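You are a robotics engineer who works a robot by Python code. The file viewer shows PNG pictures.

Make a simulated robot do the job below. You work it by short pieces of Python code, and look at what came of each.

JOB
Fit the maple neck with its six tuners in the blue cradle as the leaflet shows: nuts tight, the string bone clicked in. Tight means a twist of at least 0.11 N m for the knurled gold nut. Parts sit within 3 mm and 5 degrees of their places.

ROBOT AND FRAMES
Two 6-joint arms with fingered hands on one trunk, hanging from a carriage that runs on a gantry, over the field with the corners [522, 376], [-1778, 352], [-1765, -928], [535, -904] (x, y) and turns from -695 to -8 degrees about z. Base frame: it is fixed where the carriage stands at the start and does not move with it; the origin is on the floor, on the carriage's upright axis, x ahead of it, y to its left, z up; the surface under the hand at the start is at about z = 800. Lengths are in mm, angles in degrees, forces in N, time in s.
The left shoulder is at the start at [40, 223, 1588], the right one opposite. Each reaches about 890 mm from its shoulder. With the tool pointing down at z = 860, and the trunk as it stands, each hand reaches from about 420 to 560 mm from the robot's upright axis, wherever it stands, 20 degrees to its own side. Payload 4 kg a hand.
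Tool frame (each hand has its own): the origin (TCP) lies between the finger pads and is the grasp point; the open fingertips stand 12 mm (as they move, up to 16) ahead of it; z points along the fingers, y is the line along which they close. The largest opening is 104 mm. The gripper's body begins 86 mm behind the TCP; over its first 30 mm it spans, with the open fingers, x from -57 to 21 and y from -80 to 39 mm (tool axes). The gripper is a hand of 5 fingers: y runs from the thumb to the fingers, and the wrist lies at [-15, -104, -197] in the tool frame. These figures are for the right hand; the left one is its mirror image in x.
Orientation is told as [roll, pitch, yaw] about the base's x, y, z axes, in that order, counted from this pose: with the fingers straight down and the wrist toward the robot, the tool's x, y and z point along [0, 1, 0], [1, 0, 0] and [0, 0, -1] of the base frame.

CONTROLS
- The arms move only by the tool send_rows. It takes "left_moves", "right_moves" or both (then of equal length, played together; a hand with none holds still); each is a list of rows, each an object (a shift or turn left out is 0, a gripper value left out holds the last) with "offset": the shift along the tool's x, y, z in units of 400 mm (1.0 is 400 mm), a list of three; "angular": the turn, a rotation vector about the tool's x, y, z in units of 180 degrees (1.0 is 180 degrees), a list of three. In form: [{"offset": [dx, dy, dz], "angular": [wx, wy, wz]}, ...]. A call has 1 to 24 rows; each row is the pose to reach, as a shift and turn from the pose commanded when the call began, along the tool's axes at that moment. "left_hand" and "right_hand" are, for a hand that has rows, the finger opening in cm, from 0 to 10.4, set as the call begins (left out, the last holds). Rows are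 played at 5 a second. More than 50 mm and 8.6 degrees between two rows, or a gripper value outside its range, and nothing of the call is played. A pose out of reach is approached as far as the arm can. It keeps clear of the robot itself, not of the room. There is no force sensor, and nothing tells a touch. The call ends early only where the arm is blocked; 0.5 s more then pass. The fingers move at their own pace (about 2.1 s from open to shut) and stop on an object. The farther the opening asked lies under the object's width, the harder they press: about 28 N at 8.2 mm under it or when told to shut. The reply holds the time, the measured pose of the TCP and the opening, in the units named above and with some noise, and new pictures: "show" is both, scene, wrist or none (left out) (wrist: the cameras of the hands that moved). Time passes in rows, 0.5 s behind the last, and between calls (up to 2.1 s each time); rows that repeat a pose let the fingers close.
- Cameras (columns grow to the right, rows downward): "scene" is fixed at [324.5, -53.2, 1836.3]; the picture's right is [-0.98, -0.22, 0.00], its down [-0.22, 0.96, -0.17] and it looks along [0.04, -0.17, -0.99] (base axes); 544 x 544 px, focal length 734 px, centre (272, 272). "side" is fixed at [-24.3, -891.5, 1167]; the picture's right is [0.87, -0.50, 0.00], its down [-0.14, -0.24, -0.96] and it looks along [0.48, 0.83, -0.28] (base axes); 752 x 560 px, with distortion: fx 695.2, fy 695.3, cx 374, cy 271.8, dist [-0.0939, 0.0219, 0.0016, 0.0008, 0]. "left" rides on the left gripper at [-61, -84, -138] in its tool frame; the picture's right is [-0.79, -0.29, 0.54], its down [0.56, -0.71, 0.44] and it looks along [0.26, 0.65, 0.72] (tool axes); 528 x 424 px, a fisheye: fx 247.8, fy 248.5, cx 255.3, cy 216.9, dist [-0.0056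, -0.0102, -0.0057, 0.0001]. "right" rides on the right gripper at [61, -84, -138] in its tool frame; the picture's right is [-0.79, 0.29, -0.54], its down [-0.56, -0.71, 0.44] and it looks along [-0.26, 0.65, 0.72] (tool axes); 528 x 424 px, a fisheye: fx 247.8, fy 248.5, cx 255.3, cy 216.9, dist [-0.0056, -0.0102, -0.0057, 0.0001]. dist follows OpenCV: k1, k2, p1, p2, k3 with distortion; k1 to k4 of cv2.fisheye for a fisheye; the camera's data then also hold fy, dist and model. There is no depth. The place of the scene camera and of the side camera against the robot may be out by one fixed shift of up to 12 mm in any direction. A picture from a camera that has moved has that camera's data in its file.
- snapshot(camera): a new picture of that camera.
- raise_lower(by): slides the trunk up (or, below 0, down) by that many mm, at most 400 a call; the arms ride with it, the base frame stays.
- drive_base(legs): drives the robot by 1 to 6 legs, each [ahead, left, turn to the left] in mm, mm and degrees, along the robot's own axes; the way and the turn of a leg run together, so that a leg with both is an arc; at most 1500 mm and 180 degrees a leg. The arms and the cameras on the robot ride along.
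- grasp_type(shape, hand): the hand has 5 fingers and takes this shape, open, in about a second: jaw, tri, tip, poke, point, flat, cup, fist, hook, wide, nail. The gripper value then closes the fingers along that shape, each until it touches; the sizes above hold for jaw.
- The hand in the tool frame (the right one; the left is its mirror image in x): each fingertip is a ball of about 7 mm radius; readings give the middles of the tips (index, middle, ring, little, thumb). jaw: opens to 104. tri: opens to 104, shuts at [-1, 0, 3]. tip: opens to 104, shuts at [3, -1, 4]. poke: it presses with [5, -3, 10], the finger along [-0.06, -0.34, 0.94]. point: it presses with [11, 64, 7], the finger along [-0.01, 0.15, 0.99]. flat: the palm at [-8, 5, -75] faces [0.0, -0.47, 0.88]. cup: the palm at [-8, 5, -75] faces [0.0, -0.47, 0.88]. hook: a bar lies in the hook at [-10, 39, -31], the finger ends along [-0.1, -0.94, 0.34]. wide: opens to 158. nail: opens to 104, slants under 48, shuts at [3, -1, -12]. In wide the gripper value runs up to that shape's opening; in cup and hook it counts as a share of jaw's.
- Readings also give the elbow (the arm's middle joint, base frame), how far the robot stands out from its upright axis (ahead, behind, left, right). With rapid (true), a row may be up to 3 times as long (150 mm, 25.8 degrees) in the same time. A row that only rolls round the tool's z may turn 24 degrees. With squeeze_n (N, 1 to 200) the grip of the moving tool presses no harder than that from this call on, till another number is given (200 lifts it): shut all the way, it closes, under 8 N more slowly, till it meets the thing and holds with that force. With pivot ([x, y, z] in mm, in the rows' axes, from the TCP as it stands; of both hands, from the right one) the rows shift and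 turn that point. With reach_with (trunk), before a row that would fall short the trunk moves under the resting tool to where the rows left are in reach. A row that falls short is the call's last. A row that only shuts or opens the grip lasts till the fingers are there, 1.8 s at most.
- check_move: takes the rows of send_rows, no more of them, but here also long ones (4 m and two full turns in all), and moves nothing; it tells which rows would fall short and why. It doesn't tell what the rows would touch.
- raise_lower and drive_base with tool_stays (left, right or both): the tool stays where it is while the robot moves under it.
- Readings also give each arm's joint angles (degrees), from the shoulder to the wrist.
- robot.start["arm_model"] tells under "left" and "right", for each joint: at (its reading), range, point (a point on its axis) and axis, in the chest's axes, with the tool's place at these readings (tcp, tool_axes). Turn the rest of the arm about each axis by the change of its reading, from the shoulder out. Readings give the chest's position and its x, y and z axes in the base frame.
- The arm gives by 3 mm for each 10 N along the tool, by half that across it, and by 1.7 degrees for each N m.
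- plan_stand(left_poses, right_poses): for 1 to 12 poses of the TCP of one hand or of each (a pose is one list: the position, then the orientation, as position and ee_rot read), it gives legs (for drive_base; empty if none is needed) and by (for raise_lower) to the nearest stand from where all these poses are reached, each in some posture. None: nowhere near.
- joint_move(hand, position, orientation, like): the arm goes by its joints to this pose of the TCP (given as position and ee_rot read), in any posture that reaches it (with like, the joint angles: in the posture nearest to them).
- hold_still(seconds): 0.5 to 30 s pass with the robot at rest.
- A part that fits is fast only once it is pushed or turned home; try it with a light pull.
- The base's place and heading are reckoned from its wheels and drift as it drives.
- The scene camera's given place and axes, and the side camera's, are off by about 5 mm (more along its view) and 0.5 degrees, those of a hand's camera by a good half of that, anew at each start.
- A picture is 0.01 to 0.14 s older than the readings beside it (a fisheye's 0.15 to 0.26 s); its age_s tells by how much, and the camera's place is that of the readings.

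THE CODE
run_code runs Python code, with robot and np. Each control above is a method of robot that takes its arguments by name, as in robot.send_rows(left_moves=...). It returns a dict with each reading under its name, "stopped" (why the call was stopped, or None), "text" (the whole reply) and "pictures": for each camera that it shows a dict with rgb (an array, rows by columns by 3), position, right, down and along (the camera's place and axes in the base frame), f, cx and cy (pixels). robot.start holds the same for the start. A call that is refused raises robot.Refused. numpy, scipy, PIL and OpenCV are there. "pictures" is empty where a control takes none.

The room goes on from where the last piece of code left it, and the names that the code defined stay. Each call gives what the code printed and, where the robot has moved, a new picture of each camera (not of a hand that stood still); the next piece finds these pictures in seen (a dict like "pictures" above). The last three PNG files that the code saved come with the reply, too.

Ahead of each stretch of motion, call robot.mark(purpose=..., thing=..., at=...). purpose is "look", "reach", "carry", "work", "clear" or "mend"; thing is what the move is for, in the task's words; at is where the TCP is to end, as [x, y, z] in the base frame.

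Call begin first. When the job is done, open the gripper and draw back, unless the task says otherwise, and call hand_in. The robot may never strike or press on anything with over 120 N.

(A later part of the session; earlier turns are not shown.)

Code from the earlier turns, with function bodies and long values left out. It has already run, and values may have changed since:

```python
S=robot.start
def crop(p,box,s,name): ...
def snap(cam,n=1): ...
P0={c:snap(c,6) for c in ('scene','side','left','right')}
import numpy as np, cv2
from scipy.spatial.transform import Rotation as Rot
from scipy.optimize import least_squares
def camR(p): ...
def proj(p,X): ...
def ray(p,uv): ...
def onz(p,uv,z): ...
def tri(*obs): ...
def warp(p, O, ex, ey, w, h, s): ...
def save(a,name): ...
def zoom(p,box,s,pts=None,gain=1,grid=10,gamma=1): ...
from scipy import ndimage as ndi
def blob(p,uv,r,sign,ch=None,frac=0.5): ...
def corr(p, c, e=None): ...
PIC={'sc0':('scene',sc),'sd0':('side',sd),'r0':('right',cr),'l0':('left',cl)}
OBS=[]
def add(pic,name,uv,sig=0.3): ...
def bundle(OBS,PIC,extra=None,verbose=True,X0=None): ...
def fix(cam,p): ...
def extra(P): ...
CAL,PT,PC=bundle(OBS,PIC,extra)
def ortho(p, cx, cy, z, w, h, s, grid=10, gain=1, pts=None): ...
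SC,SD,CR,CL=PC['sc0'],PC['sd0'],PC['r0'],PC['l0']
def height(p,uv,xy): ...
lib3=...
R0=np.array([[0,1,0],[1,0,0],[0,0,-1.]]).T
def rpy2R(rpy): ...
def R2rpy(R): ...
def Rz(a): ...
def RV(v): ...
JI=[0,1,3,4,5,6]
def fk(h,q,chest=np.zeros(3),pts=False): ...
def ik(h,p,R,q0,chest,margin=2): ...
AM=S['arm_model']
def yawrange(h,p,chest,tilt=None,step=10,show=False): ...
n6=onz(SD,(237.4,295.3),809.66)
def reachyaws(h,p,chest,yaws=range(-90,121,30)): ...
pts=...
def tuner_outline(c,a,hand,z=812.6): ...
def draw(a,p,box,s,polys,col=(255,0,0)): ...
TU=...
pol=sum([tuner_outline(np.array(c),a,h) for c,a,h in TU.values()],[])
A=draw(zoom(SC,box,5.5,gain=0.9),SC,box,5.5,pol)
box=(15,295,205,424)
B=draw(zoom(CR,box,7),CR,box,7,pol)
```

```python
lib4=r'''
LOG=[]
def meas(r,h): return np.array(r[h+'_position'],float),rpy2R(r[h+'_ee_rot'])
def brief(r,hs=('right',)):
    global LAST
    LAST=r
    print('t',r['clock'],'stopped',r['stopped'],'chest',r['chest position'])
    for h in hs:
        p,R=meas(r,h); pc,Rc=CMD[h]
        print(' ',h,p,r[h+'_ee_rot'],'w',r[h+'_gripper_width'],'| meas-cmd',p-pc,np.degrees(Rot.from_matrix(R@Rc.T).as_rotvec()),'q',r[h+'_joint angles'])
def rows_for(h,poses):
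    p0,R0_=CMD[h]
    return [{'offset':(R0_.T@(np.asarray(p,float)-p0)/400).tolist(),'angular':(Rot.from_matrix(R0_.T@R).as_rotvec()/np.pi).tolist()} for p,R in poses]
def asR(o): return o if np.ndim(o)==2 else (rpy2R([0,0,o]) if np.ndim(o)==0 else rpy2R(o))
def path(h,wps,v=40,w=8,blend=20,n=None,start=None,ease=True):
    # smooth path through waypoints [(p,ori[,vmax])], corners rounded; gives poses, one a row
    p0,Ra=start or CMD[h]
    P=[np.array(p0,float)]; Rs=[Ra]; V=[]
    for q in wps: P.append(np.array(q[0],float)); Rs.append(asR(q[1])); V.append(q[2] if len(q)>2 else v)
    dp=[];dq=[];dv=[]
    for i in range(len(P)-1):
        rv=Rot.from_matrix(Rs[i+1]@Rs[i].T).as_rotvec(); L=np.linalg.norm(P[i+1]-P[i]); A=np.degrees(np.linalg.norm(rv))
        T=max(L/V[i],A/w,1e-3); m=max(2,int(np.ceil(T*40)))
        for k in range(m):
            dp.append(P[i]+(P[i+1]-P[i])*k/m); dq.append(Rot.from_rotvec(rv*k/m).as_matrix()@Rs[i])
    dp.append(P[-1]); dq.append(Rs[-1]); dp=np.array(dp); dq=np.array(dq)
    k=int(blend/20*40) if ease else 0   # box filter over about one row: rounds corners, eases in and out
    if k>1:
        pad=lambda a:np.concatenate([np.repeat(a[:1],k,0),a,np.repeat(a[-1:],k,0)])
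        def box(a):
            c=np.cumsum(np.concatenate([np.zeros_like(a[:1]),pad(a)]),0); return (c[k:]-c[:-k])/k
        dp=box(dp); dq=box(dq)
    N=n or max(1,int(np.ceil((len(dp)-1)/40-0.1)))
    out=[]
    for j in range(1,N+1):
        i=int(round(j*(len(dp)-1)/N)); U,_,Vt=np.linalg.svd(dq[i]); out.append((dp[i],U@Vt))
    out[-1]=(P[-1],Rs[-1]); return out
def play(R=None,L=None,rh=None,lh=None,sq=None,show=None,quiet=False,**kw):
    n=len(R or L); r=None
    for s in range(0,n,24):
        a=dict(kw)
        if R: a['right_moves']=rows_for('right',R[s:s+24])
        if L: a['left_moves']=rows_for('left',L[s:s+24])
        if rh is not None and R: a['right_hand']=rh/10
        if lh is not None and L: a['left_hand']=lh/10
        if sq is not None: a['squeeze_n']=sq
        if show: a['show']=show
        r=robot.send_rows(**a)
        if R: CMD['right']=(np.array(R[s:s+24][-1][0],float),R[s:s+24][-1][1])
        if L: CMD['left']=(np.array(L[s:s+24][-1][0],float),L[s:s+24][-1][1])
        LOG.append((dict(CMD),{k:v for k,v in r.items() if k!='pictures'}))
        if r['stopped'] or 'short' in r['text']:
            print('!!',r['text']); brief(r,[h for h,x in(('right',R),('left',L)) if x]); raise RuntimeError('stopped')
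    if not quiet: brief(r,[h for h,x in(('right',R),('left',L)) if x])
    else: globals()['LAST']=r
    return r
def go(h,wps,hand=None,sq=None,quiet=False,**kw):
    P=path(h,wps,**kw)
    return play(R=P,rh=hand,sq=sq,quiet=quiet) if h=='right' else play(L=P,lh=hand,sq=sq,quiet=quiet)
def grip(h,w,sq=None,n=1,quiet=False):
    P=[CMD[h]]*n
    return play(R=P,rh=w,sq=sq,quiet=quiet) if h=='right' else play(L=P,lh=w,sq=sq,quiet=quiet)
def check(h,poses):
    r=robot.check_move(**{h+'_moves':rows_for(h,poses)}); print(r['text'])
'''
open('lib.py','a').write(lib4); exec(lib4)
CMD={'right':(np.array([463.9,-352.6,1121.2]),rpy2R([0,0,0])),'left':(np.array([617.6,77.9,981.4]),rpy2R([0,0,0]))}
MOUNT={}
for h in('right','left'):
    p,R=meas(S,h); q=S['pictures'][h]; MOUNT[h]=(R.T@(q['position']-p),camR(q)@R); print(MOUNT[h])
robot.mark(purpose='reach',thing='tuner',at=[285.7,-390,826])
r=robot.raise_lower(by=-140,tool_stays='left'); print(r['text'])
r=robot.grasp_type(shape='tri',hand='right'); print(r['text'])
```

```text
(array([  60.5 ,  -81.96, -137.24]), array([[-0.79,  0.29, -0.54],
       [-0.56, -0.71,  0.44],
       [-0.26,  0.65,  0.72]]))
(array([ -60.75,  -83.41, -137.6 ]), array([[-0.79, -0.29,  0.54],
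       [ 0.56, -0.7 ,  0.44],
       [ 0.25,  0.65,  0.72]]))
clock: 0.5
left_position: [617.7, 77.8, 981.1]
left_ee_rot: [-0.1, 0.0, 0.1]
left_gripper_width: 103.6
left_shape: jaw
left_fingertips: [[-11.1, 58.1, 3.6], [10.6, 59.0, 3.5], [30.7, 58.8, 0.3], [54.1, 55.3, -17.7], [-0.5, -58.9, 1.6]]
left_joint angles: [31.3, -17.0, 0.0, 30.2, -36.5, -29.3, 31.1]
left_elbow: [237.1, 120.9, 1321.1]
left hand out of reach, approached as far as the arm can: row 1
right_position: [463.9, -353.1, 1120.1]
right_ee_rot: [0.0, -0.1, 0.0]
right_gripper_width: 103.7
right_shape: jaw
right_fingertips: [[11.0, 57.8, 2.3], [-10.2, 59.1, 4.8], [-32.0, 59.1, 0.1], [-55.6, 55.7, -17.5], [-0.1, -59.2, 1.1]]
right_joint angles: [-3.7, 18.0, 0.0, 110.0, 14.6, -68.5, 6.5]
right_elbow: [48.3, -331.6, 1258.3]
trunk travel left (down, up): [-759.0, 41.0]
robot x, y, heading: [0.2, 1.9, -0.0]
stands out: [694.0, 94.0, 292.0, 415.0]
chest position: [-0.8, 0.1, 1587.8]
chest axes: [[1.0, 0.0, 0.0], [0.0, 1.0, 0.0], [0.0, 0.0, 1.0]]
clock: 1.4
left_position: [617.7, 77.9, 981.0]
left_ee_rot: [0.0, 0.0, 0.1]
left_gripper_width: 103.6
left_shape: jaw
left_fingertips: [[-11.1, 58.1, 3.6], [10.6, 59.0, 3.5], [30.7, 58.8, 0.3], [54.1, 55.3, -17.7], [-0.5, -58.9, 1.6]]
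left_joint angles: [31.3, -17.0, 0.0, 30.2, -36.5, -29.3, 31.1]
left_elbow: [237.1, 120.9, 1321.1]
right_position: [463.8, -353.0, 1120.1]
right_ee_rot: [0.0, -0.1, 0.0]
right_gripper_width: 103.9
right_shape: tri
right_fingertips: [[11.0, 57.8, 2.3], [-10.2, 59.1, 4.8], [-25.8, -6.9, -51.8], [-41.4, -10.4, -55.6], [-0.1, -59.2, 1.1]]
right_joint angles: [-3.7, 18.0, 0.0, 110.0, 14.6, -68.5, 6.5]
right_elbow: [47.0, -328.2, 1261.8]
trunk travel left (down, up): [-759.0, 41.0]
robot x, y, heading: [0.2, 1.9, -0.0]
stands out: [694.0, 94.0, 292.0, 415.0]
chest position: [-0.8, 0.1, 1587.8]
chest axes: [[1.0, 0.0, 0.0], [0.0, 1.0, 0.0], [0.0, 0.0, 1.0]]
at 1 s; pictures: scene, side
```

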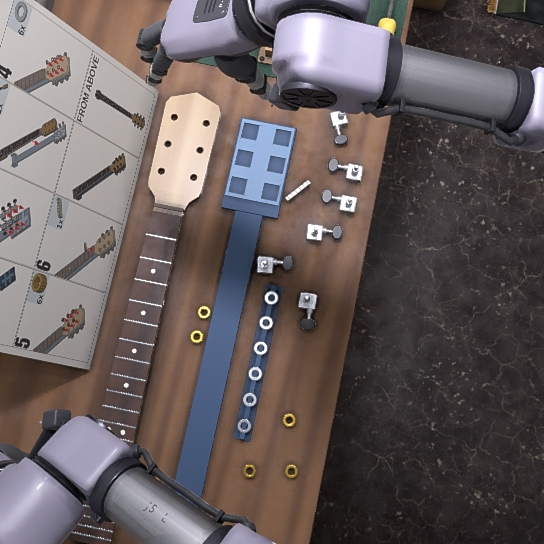

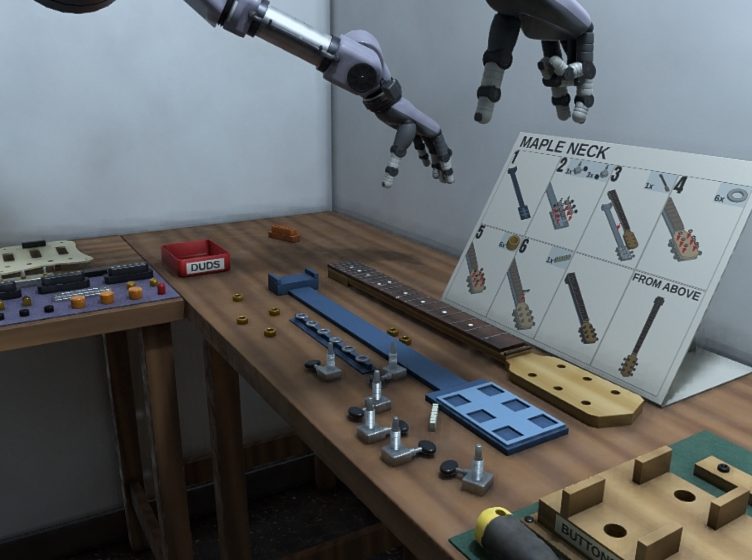

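```python
CMD['right']=(np.array([463.9,-352.6,1120.2]),rpy2R([0,0,0]))
PR=path('right',[([287,-388,1025],0)],v=45)
PL=path('left',[([530,230,1130],0)],v=45,n=len(PR))
check('right',PR); check('left',PL); print(len(PR))
print(ik('left',np.array([530,230,1130.]),rpy2R([0,0,0]),AM['left']['at'],np.array([0,0,1588])))
```

```text
every row is in reach
right fingertips at the last pose, as now bent (base frame): [[345.0, -377.0, 1021.0], [346.0, -398.0, 1020.0], [280.0, -414.0, 1076.0], [277.0, -430.0, 1080.0], [228.0, -388.0, 1022.0]]
left hand would fall short: row 1, 2, 3, 4, 5, 6 (row 1: the arm would meet the robot's body; short by 23.0 mm and 0.0 degrees; another posture of the arm reaches the last pose; with reach_with the robot looks for a place from which the rows are in reach)
left fingertips at the last pose, as now bent (base frame): [[588.0, 219.0, 1127.0], [589.0, 240.0, 1126.0], [589.0, 261.0, 1130.0], [585.0, 285.0, 1148.0], [471.0, 230.0, 1128.0]]
6
(array([  9.26,  -7.25,   0.  ,  99.81,  -6.74, -72.  ,  -1.29]), np.float64(4.776176605854182e-13))
at 1 s; pictures: scene, side
```

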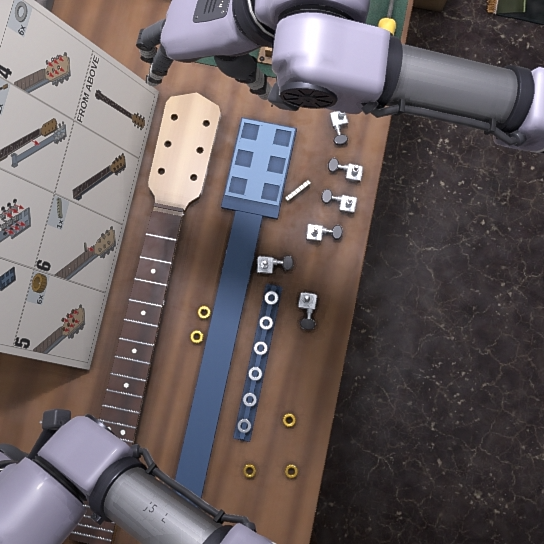

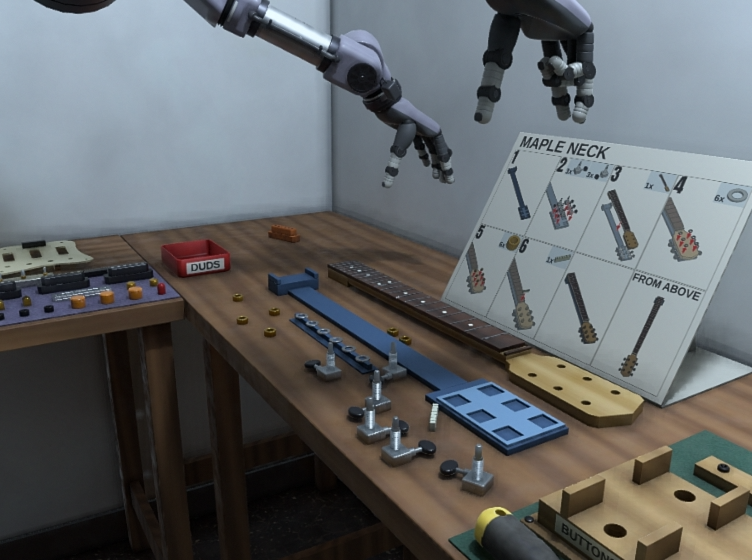

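```python
def chk(h,poses):
    t=robot.check_move(**{h+'_moves':rows_for(h,poses)})['text']; return t.split('\n')[0]
ch=np.array([0,0,1587.])
for wp in ([([610,200,990],0),([530,300,1130],0)],[([560,300,1010],0),([530,300,1130],0)],[([540,330,1130],0)],[([617,130,981],0)],[([617,110,991],0)]):
    PL=path('left',wp,v=45); print(wp,len(PL),chk('left',PL))
    q=AM['left']['at']
    for p,R in PL:
        q,e=ik('left',p,R,q,ch); print('   ',p,q[:4],round(e,1))
```

```text
[([610, 200, 990], 0), ([530, 300, 1130], 0)] 8 every row is in reach
    [616.25  99.54 982.92] [ 29.18 -15.69   0.    36.08] 0.0
    [613.49 143.95 986.05] [ 26.46 -12.24   0.    44.16] 0.0
    [610.27 187.76 990.02] [24.6  -8.35  0.   50.12] 0.0
    [ 596.04  217.46 1014.44] [20.03 -5.95  0.   63.02] 0.0
    [ 577.1   241.12 1047.57] [15.7  -3.77  0.   76.06] 0.0
    [ 558.17  264.79 1080.71] [12.49 -0.85  0.   86.86] 0.0
    [ 539.23  288.46 1113.85] [ 9.98  3.01  0.   96.21] 0.0
    [ 530.  300. 1130.] [  8.93   5.3    0.   100.36] 0.0
[([560, 300, 1010], 0), ([530, 300, 1130], 0)] 9 left hand would fall short: row 1, 2, 3, 4, 5, 6, 7, 8, 9 (row 1: the arm would meet the robot's body; short by 22.0 mm and 0.0 degrees; another posture of the arm reaches the last pose; with reach_with the robot looks for a place from which the rows are in reach)
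    [612.15  98.92 984.11] [ 27.89 -15.98   0.    38.52] 0.0
    [601.24 140.97 989.52] [ 23.28 -13.04   0.    49.87] 0.0
    [590.06 184.1  995.08] [19.87 -9.3   0.   58.35] 0.0
    [ 578.87  227.22 1000.63] [17.21 -4.93  0.   64.76] 0.0
    [ 567.97  269.27 1006.04] [15.09 -0.16  0.   69.47] 0.0
    [ 556.87  299.03 1023.4 ] [12.76  3.64  0.   75.89] 0.0
    [ 545.95  300.   1066.18] [10.36  4.31  0.   86.82] 0.0
    [ 535.32  300.   1108.73] [ 9.15  4.95  0.   96.14] 0.0
    [ 530.  300. 1130.] [  8.93   5.3    0.   100.36] 0.0
[([540, 330, 1130], 0)] 8 left hand would fall short: row 1, 2, 3, 4, 5, 6, 7, 8 (row 1: the arm would meet the robot's body; short by 21.0 mm and 0.0 degrees; another posture of the arm reaches the last pose; with reach_with the robot looks for a place from which the rows are in reach)
    [612.28  95.2  991.6 ] [ 27.26 -16.61   0.    40.97] 0.0
    [ 601.07  131.59 1013.05] [ 21.96 -14.73   0.    56.14] 0.0
    [ 589.87  168.   1034.51] [ 18.46 -12.02   0.    67.38] 0.0
    [ 578.66  204.42 1055.98] [15.93 -8.52  0.   76.43] 0.0
    [ 567.73  239.9  1076.89] [14.06 -4.31  0.   83.78] 0.0
    [ 556.53  276.31 1098.35] [12.5   0.88  0.   90.12] 0.0
    [ 545.32  312.7  1119.8 ] [11.11  7.01  0.   95.42] 0.0
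    [ 540.  330. 1130.] [10.45 10.27  0.   97.6 ] 0.0
[([617, 130, 981], 0)] 3 every row is in reach
    [617.47  89.15 981.31] [ 30.35 -16.32   0.    32.92] 0.0
    [617.13 118.75 981.09] [ 28.81 -14.06   0.    37.6 ] 0.0
    [617. 130. 981.] [ 28.36 -13.14   0.    39.06] 0.0
[([617, 110, 991], 0)] 2 every row is in reach
    [617.29  94.35 986.32] [ 29.3  -16.19   0.    36.28] 0.0
    [617. 110. 991.] [ 27.96 -15.18   0.    40.67] 0.0
at 1 s; pictures: scene, side
```

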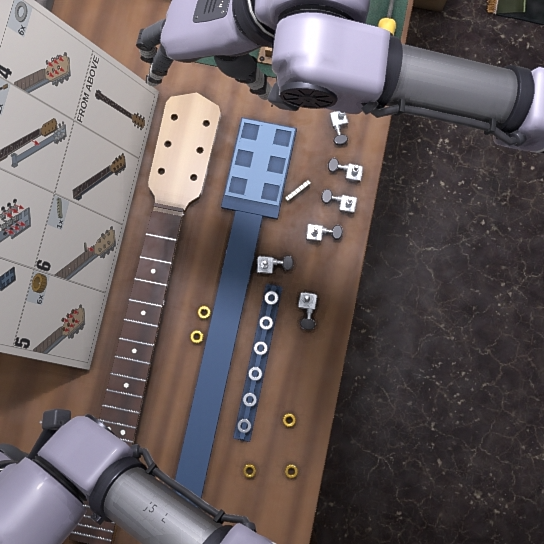

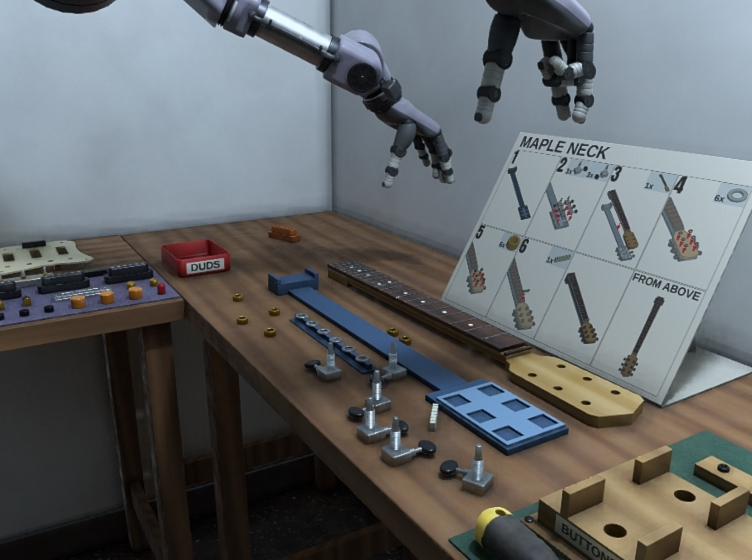

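```python
PL=path('left',[([610,200,990],0),([530,280,1130],0)],v=45)
PR=path('right',[([287,-388,1025],0)],v=45,n=len(PL))
print(chk('left',PL),chk('right',PR))
r=play(R=PR,L=PL,rh=30)
r=robot.raise_lower(by=-140)
for h in CMD: CMD[h]=(CMD[h][0]+[0,0,-140],CMD[h][1])
brief(r,('right','left')); print(r['right_fingertips'],r['trunk travel left (down, up)'])
R1=snap('right',4); L1=snap('left',4)
for h,q in(('right',R1),('left',L1)):
    p,R=meas(r,h); print(R.T@(q['position']-p),(camR(q)@R).ravel()*100)
print([(MOUNT[h][1]*100).ravel() for h in MOUNT])
save(zoom(R1,(100,130,400,424),4,grid=20),'a.png')
```

```text
every row is in reach every row is in reach
t 3.5 stopped None chest [-0.8, 0.0, 1587.8]
  right [ 285.9 -388.5 1023.3] [0.0, -0.1, 0.0] w 30.3 | meas-cmd [-1.1 -0.5 -1.7] [ 0.  -0.1  0. ] q [-36.8, 28.0, 0.0, 111.8, 12.6, -36.9, 16.9]
  left [ 531.   280.6 1134. ] [0.0, -0.1, 0.0] w 103.8 | meas-cmd [1.  0.6 4. ] [ 0.  -0.1  0. ] q [9.2, 1.9, 0.0, 100.6, 1.8, -72.7, 0.3]
t 5.8 stopped None chest [0.2, -0.3, 1447.2]
  right [ 286.1 -389.2  883.6] [0.0, -0.1, 0.0] w 30.4 | meas-cmd [-0.9 -1.2 -1.4] [ 0.  -0.1  0. ] q [-36.9, 28.3, 0.0, 112.2, 12.5, -37.1, 17.3]
  left [531.3 280.9 993.2] [0.0, 0.0, 0.1] w 103.8 | meas-cmd [1.3 0.9 3.2] [0.  0.  0.1] q [9.4, 1.8, 0.0, 100.8, 1.7, -73.1, 0.3]
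[[7.0, 21.8, 4.2], [-10.4, 22.8, 4.1], [-25.3, -6.3, -55.0], [-42.1, -10.0, -61.6], [0.4, -22.7, 3.5]] [-619.0, 181.0]
[  60.7   -83.96 -138.15] [-78.86  28.91 -54.27 -55.84 -70.63  43.52 -25.75  64.62  71.84]
[ -61.25  -83.31 -138.1 ] [-78.9  -29.1   54.12  55.93 -70.47  43.66  25.43  64.71  71.87]
[array([-78.93,  28.94, -54.15, -55.77, -70.68,  43.52, -25.68,  64.55,  71.93]), array([-78.83, -29.14,  54.19,  56.  , -70.47,  43.57,  25.49,  64.69,  71.87])]
at 6 s; pictures: scene, right, left, side, a.png
```

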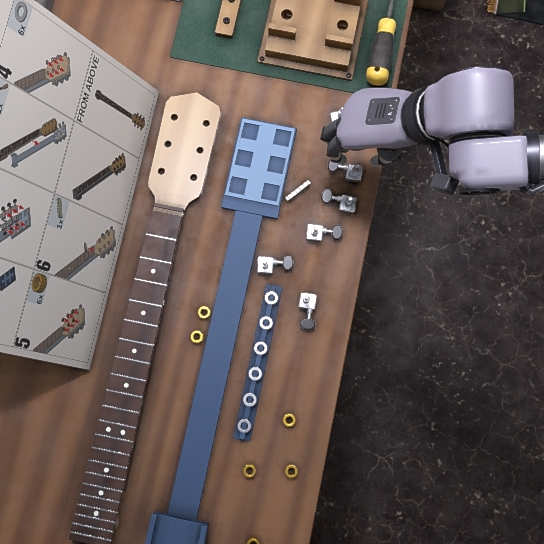

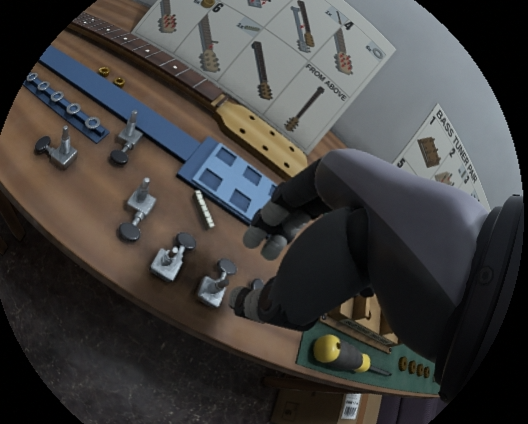

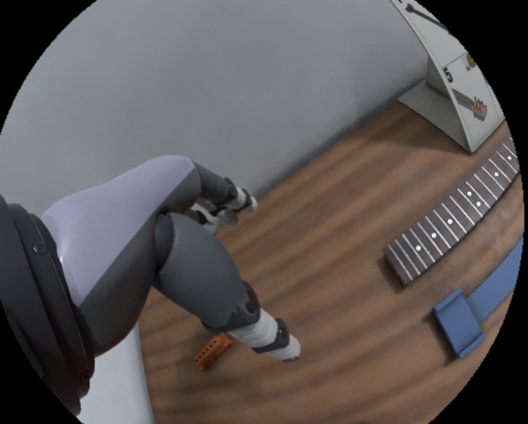

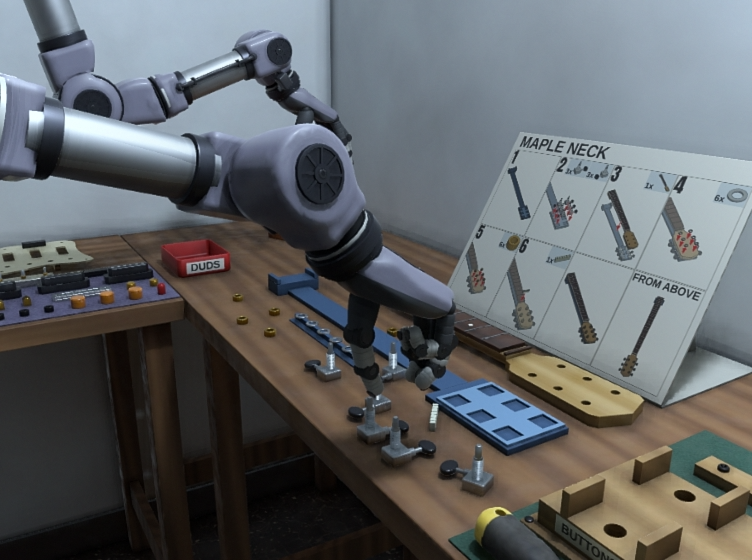

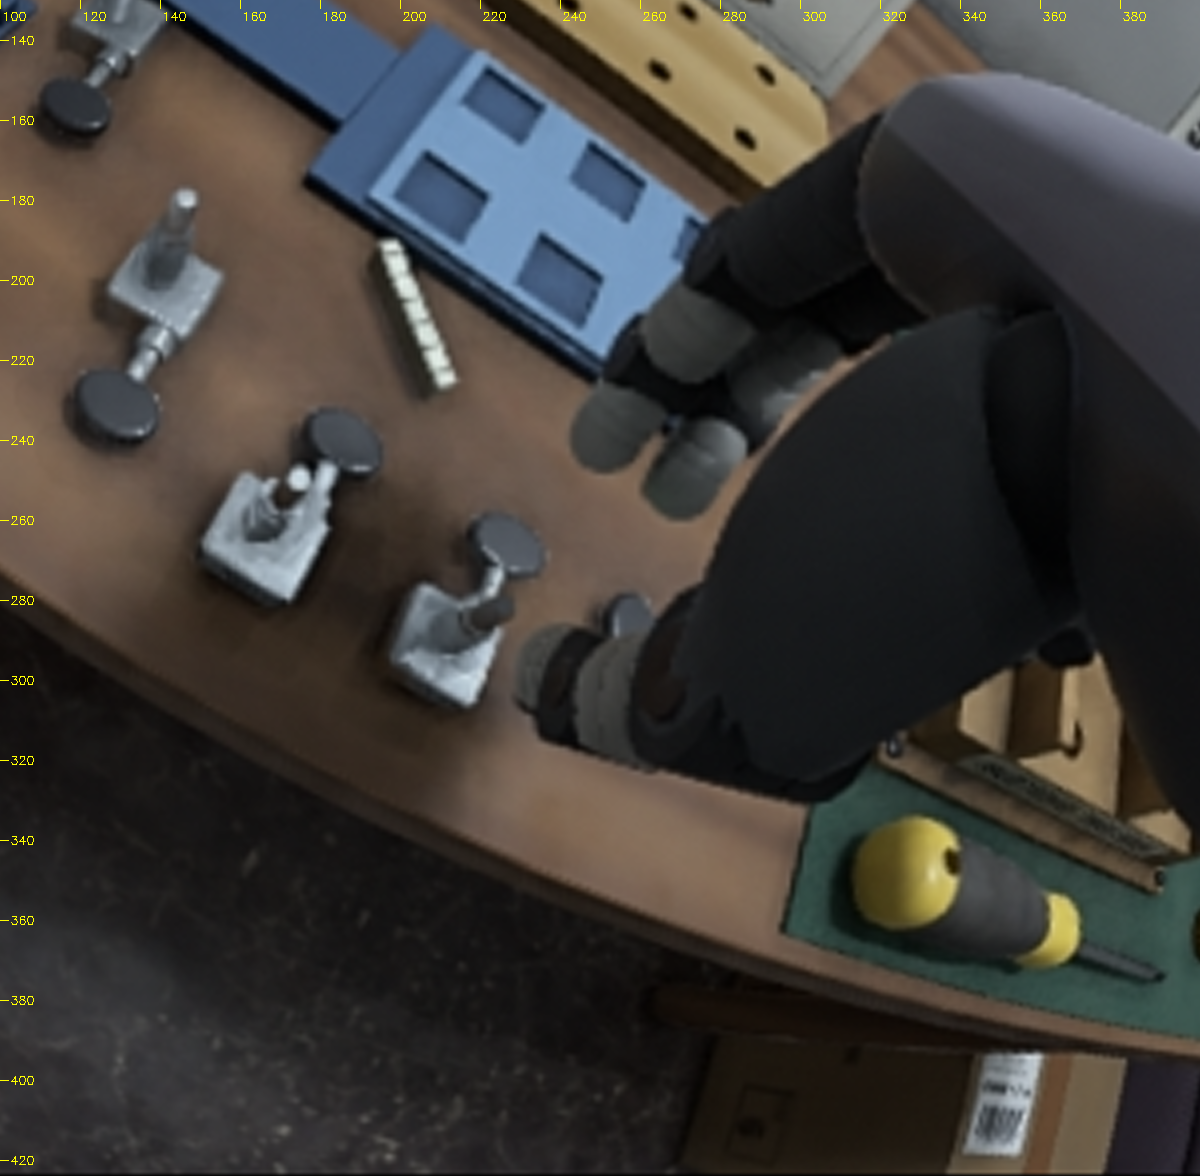

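```python
lib5=r'''
def findpt(p,X,rad,sign,win,sq=False,ch=None,maxd=3.0):
    # blob centroid in the level plane through X; gives the pixel, or None
    s=8; a=warp(p,[X[0]+win,X[1]+win,X[2]],[0,-1,0],[-1,0,0],2*win,2*win,s).astype(float)
    g=(a.mean(2) if ch is None else a@np.array(ch,float))*sign; n=g.shape[0]; c=n//2
    yy,xx=np.mgrid[:n,:n]; rr=(np.maximum(abs(xx-c),abs(yy-c)) if sq else np.hypot(xx-c,yy-c))/s
    core=np.median(g[rr<rad*0.6]); bg=np.percentile(g[(rr>rad+1)&(rr<win)],30)
    if core-bg<12: return None
    L,_=ndi.label(g>(core+bg)/2); l=np.bincount(L[rr<rad*0.6]); l[0]=0
    if l.max()==0: return None
    m=ndi.binary_fill_holes(L==l.argmax())
    if sq: m=ndi.binary_opening(m,iterations=10)
    A=m.sum()/s/s; A0=(4 if sq else np.pi)*rad**2
    if not (0.85 if sq else 0.6)*A0<A<(1.15 if sq else 1.6)*A0: return None
    Y=np.array([X[0]+win-yy[m].mean()/s,X[1]+win-xx[m].mean()/s,X[2]])
    if np.linalg.norm(Y-X)>maxd: return None
    return proj(p,Y)
def inview(p,X,m=8):
    uv=proj(p,X); h,w=p['rgb'].shape[:2]
    ok=m<uv[0]<w-m and m<uv[1]<h-m and (X-p['position'])@p['along']>0
    if p.get('model')=='fisheye': ok=ok and np.hypot(uv[0]-p['cx'],uv[1]-p['cy'])<258
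    return ok
def autopts(p,names=None,maxd=3.0):
    out={}
    for n,X in PT.items():
        if names is not None and not any(n.startswith(k) for k in names): continue
        if not inview(p,X): continue
        if n[0]=='h': uv=findpt(p,X,5.2,-1,11,maxd=maxd)
        elif n[0]=='p': uv=findpt(p,X,11.8,-1,15.5,sq=True,maxd=maxd)
        elif n[0]=='d': uv=findpt(p,X,3.2,1,7.5,maxd=maxd)
        else: continue
        if uv is not None: out[n]=uv
    return out
'''
open('lib.py','a').write(lib5); exec(lib5)
sc1=snap('scene',6)
PIC['r1']=('right',R1); PIC['l1']=('left',L1); PIC['sc1']=('scene',sc1)
for k in('r1','l1','sc1'):
    q=fix(*PIC[k]); o=autopts(q,maxd=5)
    print(k,{n:np.round(uv-proj(q,PT[n]),1).tolist() for n,uv in o.items()})
q=fix('right',R1)
save(zoom(q,(0,20,330,330),4,pts=proj(q,np.array(list(PT.values()))),grid=20,gain=1.3),'a.png')
q=fix('left',L1)
save(zoom(q,(360,90,528,380),4,pts=proj(q,np.array(list(PT.values()))),grid=20,gain=1.3),'b.png')
```

```text
r1 {'d3': [0.8, 0.1], 'd5': [0.8, 0.0], 'd7': [0.6, -0.3], 'hF1': [0.6, 0.8], 'hF2': [0.7, 0.7], 'hF3': [0.8, 0.6], 'hN1': [0.5, 1.0], 'hN2': [0.8, 0.8], 'hN3': [0.7, 0.7], 'pF2': [1.0, 0.8], 'pF3': [1.0, 0.8], 'pN2': [0.9, 1.2], 'pN3': [0.9, 0.9]}
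l1 {'d12f': [-0.2, -0.0], 'd12n': [-0.3, -0.1], 'd15': [-0.3, -0.2], 'd17': [-0.4, -0.2], 'd19': [-0.4, -0.2], 'd9': [-0.2, 0.0]}
sc1 {'d12f': [0.1, -0.0], 'd12n': [0.0, 0.0], 'd15': [0.0, 0.1], 'd17': [0.0, 0.1], 'd19': [0.0, 0.1], 'd3': [0.0, -0.0], 'd5': [0.1, -0.1], 'd7': [-0.0, -0.0], 'd9': [0.0, -0.0], 'hF1': [-0.0, -0.0], 'hF2': [-0.0, -0.1], 'hF3': [0.0, -0.0], 'hN1': [0.1, 0.0], 'hN2': [0.0, -0.0], 'hN3': [0.0, -0.0], 'pF1': [-0.1, -0.1], 'pF2': [-0.1, -0.0], 'pF3': [-0.0, -0.1], 'pN1': [-0.1, -0.0], 'pN2': [0.0, 0.1], 'pN3': [-0.0, 0.0]}
at 6 s; pictures: a.png, b.png
```

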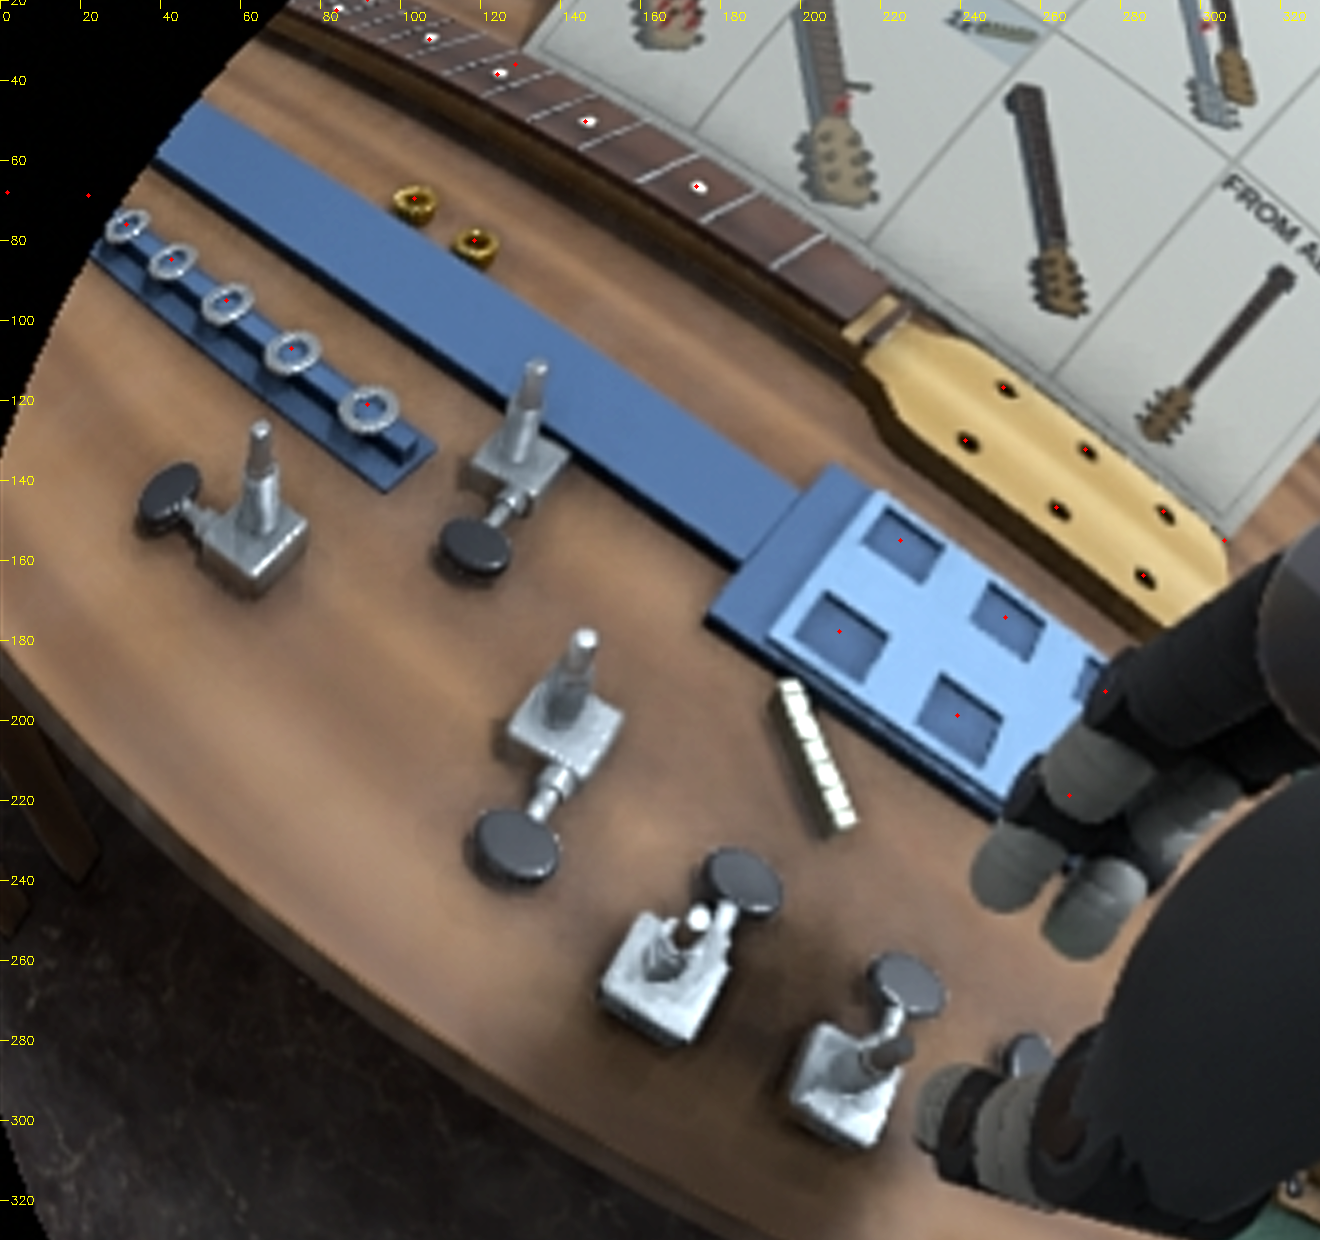

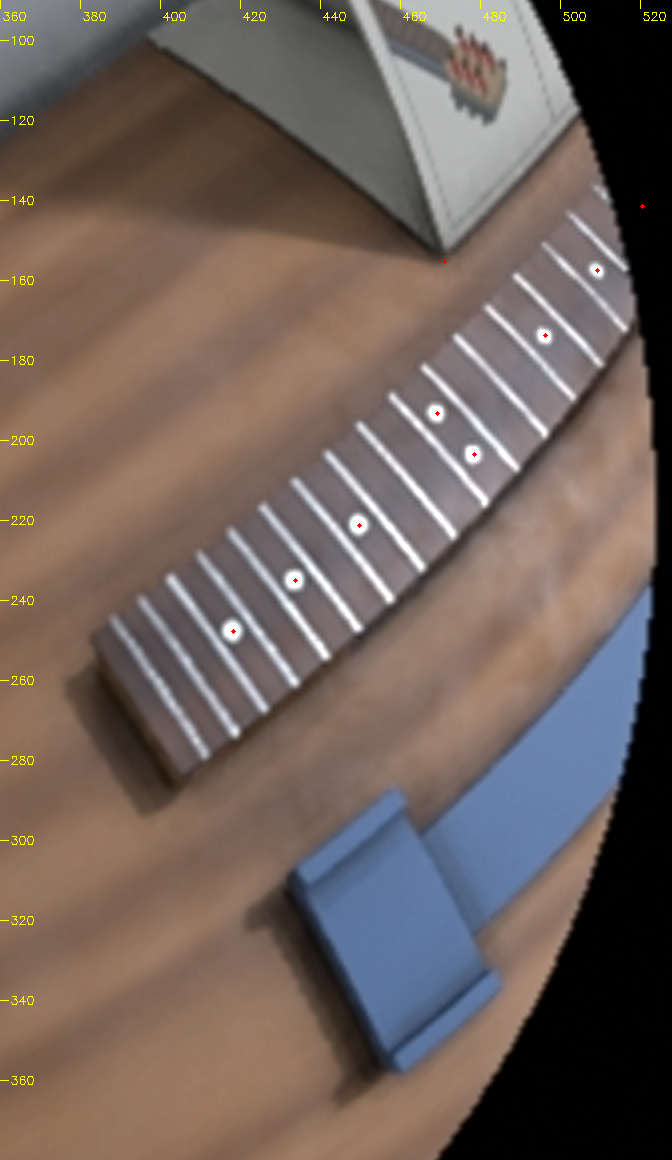

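```python
for k in('r1','l1','sc1'):
    q=fix(*PIC[k])
    for n,uv in autopts(q,maxd=5).items(): add(k,n,uv,0.2 if n[0]!='p' else 0.25)
for n,uv in {'w1':(92.2,122.2),'w2':(73,108.2),'w3':(56.6,95.9),'w4':(43,85.2),'w5':(31.6,76.2),'n1':(118.8,80.2),'n2':(103.6,69.6)}.items(): add('r1',n,uv,0.4)
OBS=[o for o in OBS if o[1] not in('LBL','LBR')]
CAL,PT,PC=bundle(OBS,PIC,extra)
for n in ('pF1','pF3','pN1','pN3','hF1','hN3','d3','d19','w1','w6','n1','n2'): print(n,PT[n])
SC,SD,CR,R1c=PC['sc1'],PC['sd0'],PC['r0'],PC['r1']
pol=sum([tuner_outline(np.array(c),a,h,812.6) for c,a,h in TU.values()],[])
def tips(r,h,T=None):
    p,R=T or meas(r,h); return p+np.array(r[h+'_fingertips'])@R.T
def circ3(c,rad,p):
    d=c-p['position']; d/=np.linalg.norm(d); a=np.cross(d,[0,0,1.]); a/=np.linalg.norm(a); b=np.cross(d,a); t=np.linspace(0,2*np.pi,30)[:,None]
    return c+rad*(np.cos(t)*a+np.sin(t)*b)
tp=tips(LAST,'right')
box=(110,165,300,320); A=draw(zoom(R1c,box,7,gain=1.3),R1c,box,7,pol+[circ3(tp[i],7,R1c) for i in(0,1,4)])
save(A,'a.png')
sd1=fix('side',snap('side',4))
box=(335,330,505,500); A=draw(zoom(sd1,box,7,gain=1.3),sd1,box,7,pol+[circ3(tp[i],7,sd1) for i in(0,1,4)])
save(A,'b.png')
```

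```text
scene [-2.1   0.34 -2.47  0.04 -0.23  0.15]
side [-1.71  1.67 -1.36 -0.08  0.25  0.02]
right [-0.5  -0.4   2.3  -0.12  0.09 -0.24]
left [ 0.2  -0.27 -3.64 -0.14 -0.   -0.13]
shift [-0.22  3.9  -2.53]
sc0 rms 0.07 [] 
sd0 rms 0.13 [] 
r0 rms 0.16 [] [-0.01 -0.2  -0.03 -0.03  0.   -0.  ]
l0 rms 0.05 [] [ 0.13 -0.02  0.06  0.   -0.02  0.01]
r1 rms 0.11 [] [ 0.05  0.22 -0.01  0.    0.01  0.01]
l1 rms 0.03 [] [-0.17 -0.01 -0.01 -0.01  0.03  0.01]
sc1 rms 0.03 [] 
pF1 [ 446.81 -419.3   812.37]
pF3 [ 445.93 -335.32  812.46]
pN1 [ 398.75 -420.    812.36]
pN3 [ 397.85 -335.91  812.41]
hF1 [ 560.23 -415.79  814.78]
hN3 [ 510.84 -332.59  814.88]
d3 [ 532.19 -185.02  826.05]
d19 [526.28 146.95 825.95]
w1 [ 362.91 -185.74  813.92]
w6 [360.72  -5.64 813.97]
n1 [ 451.33 -145.94  809.34]
n2 [ 453.01 -110.22  809.31]
at 6 s; pictures: a.png, b.png
```

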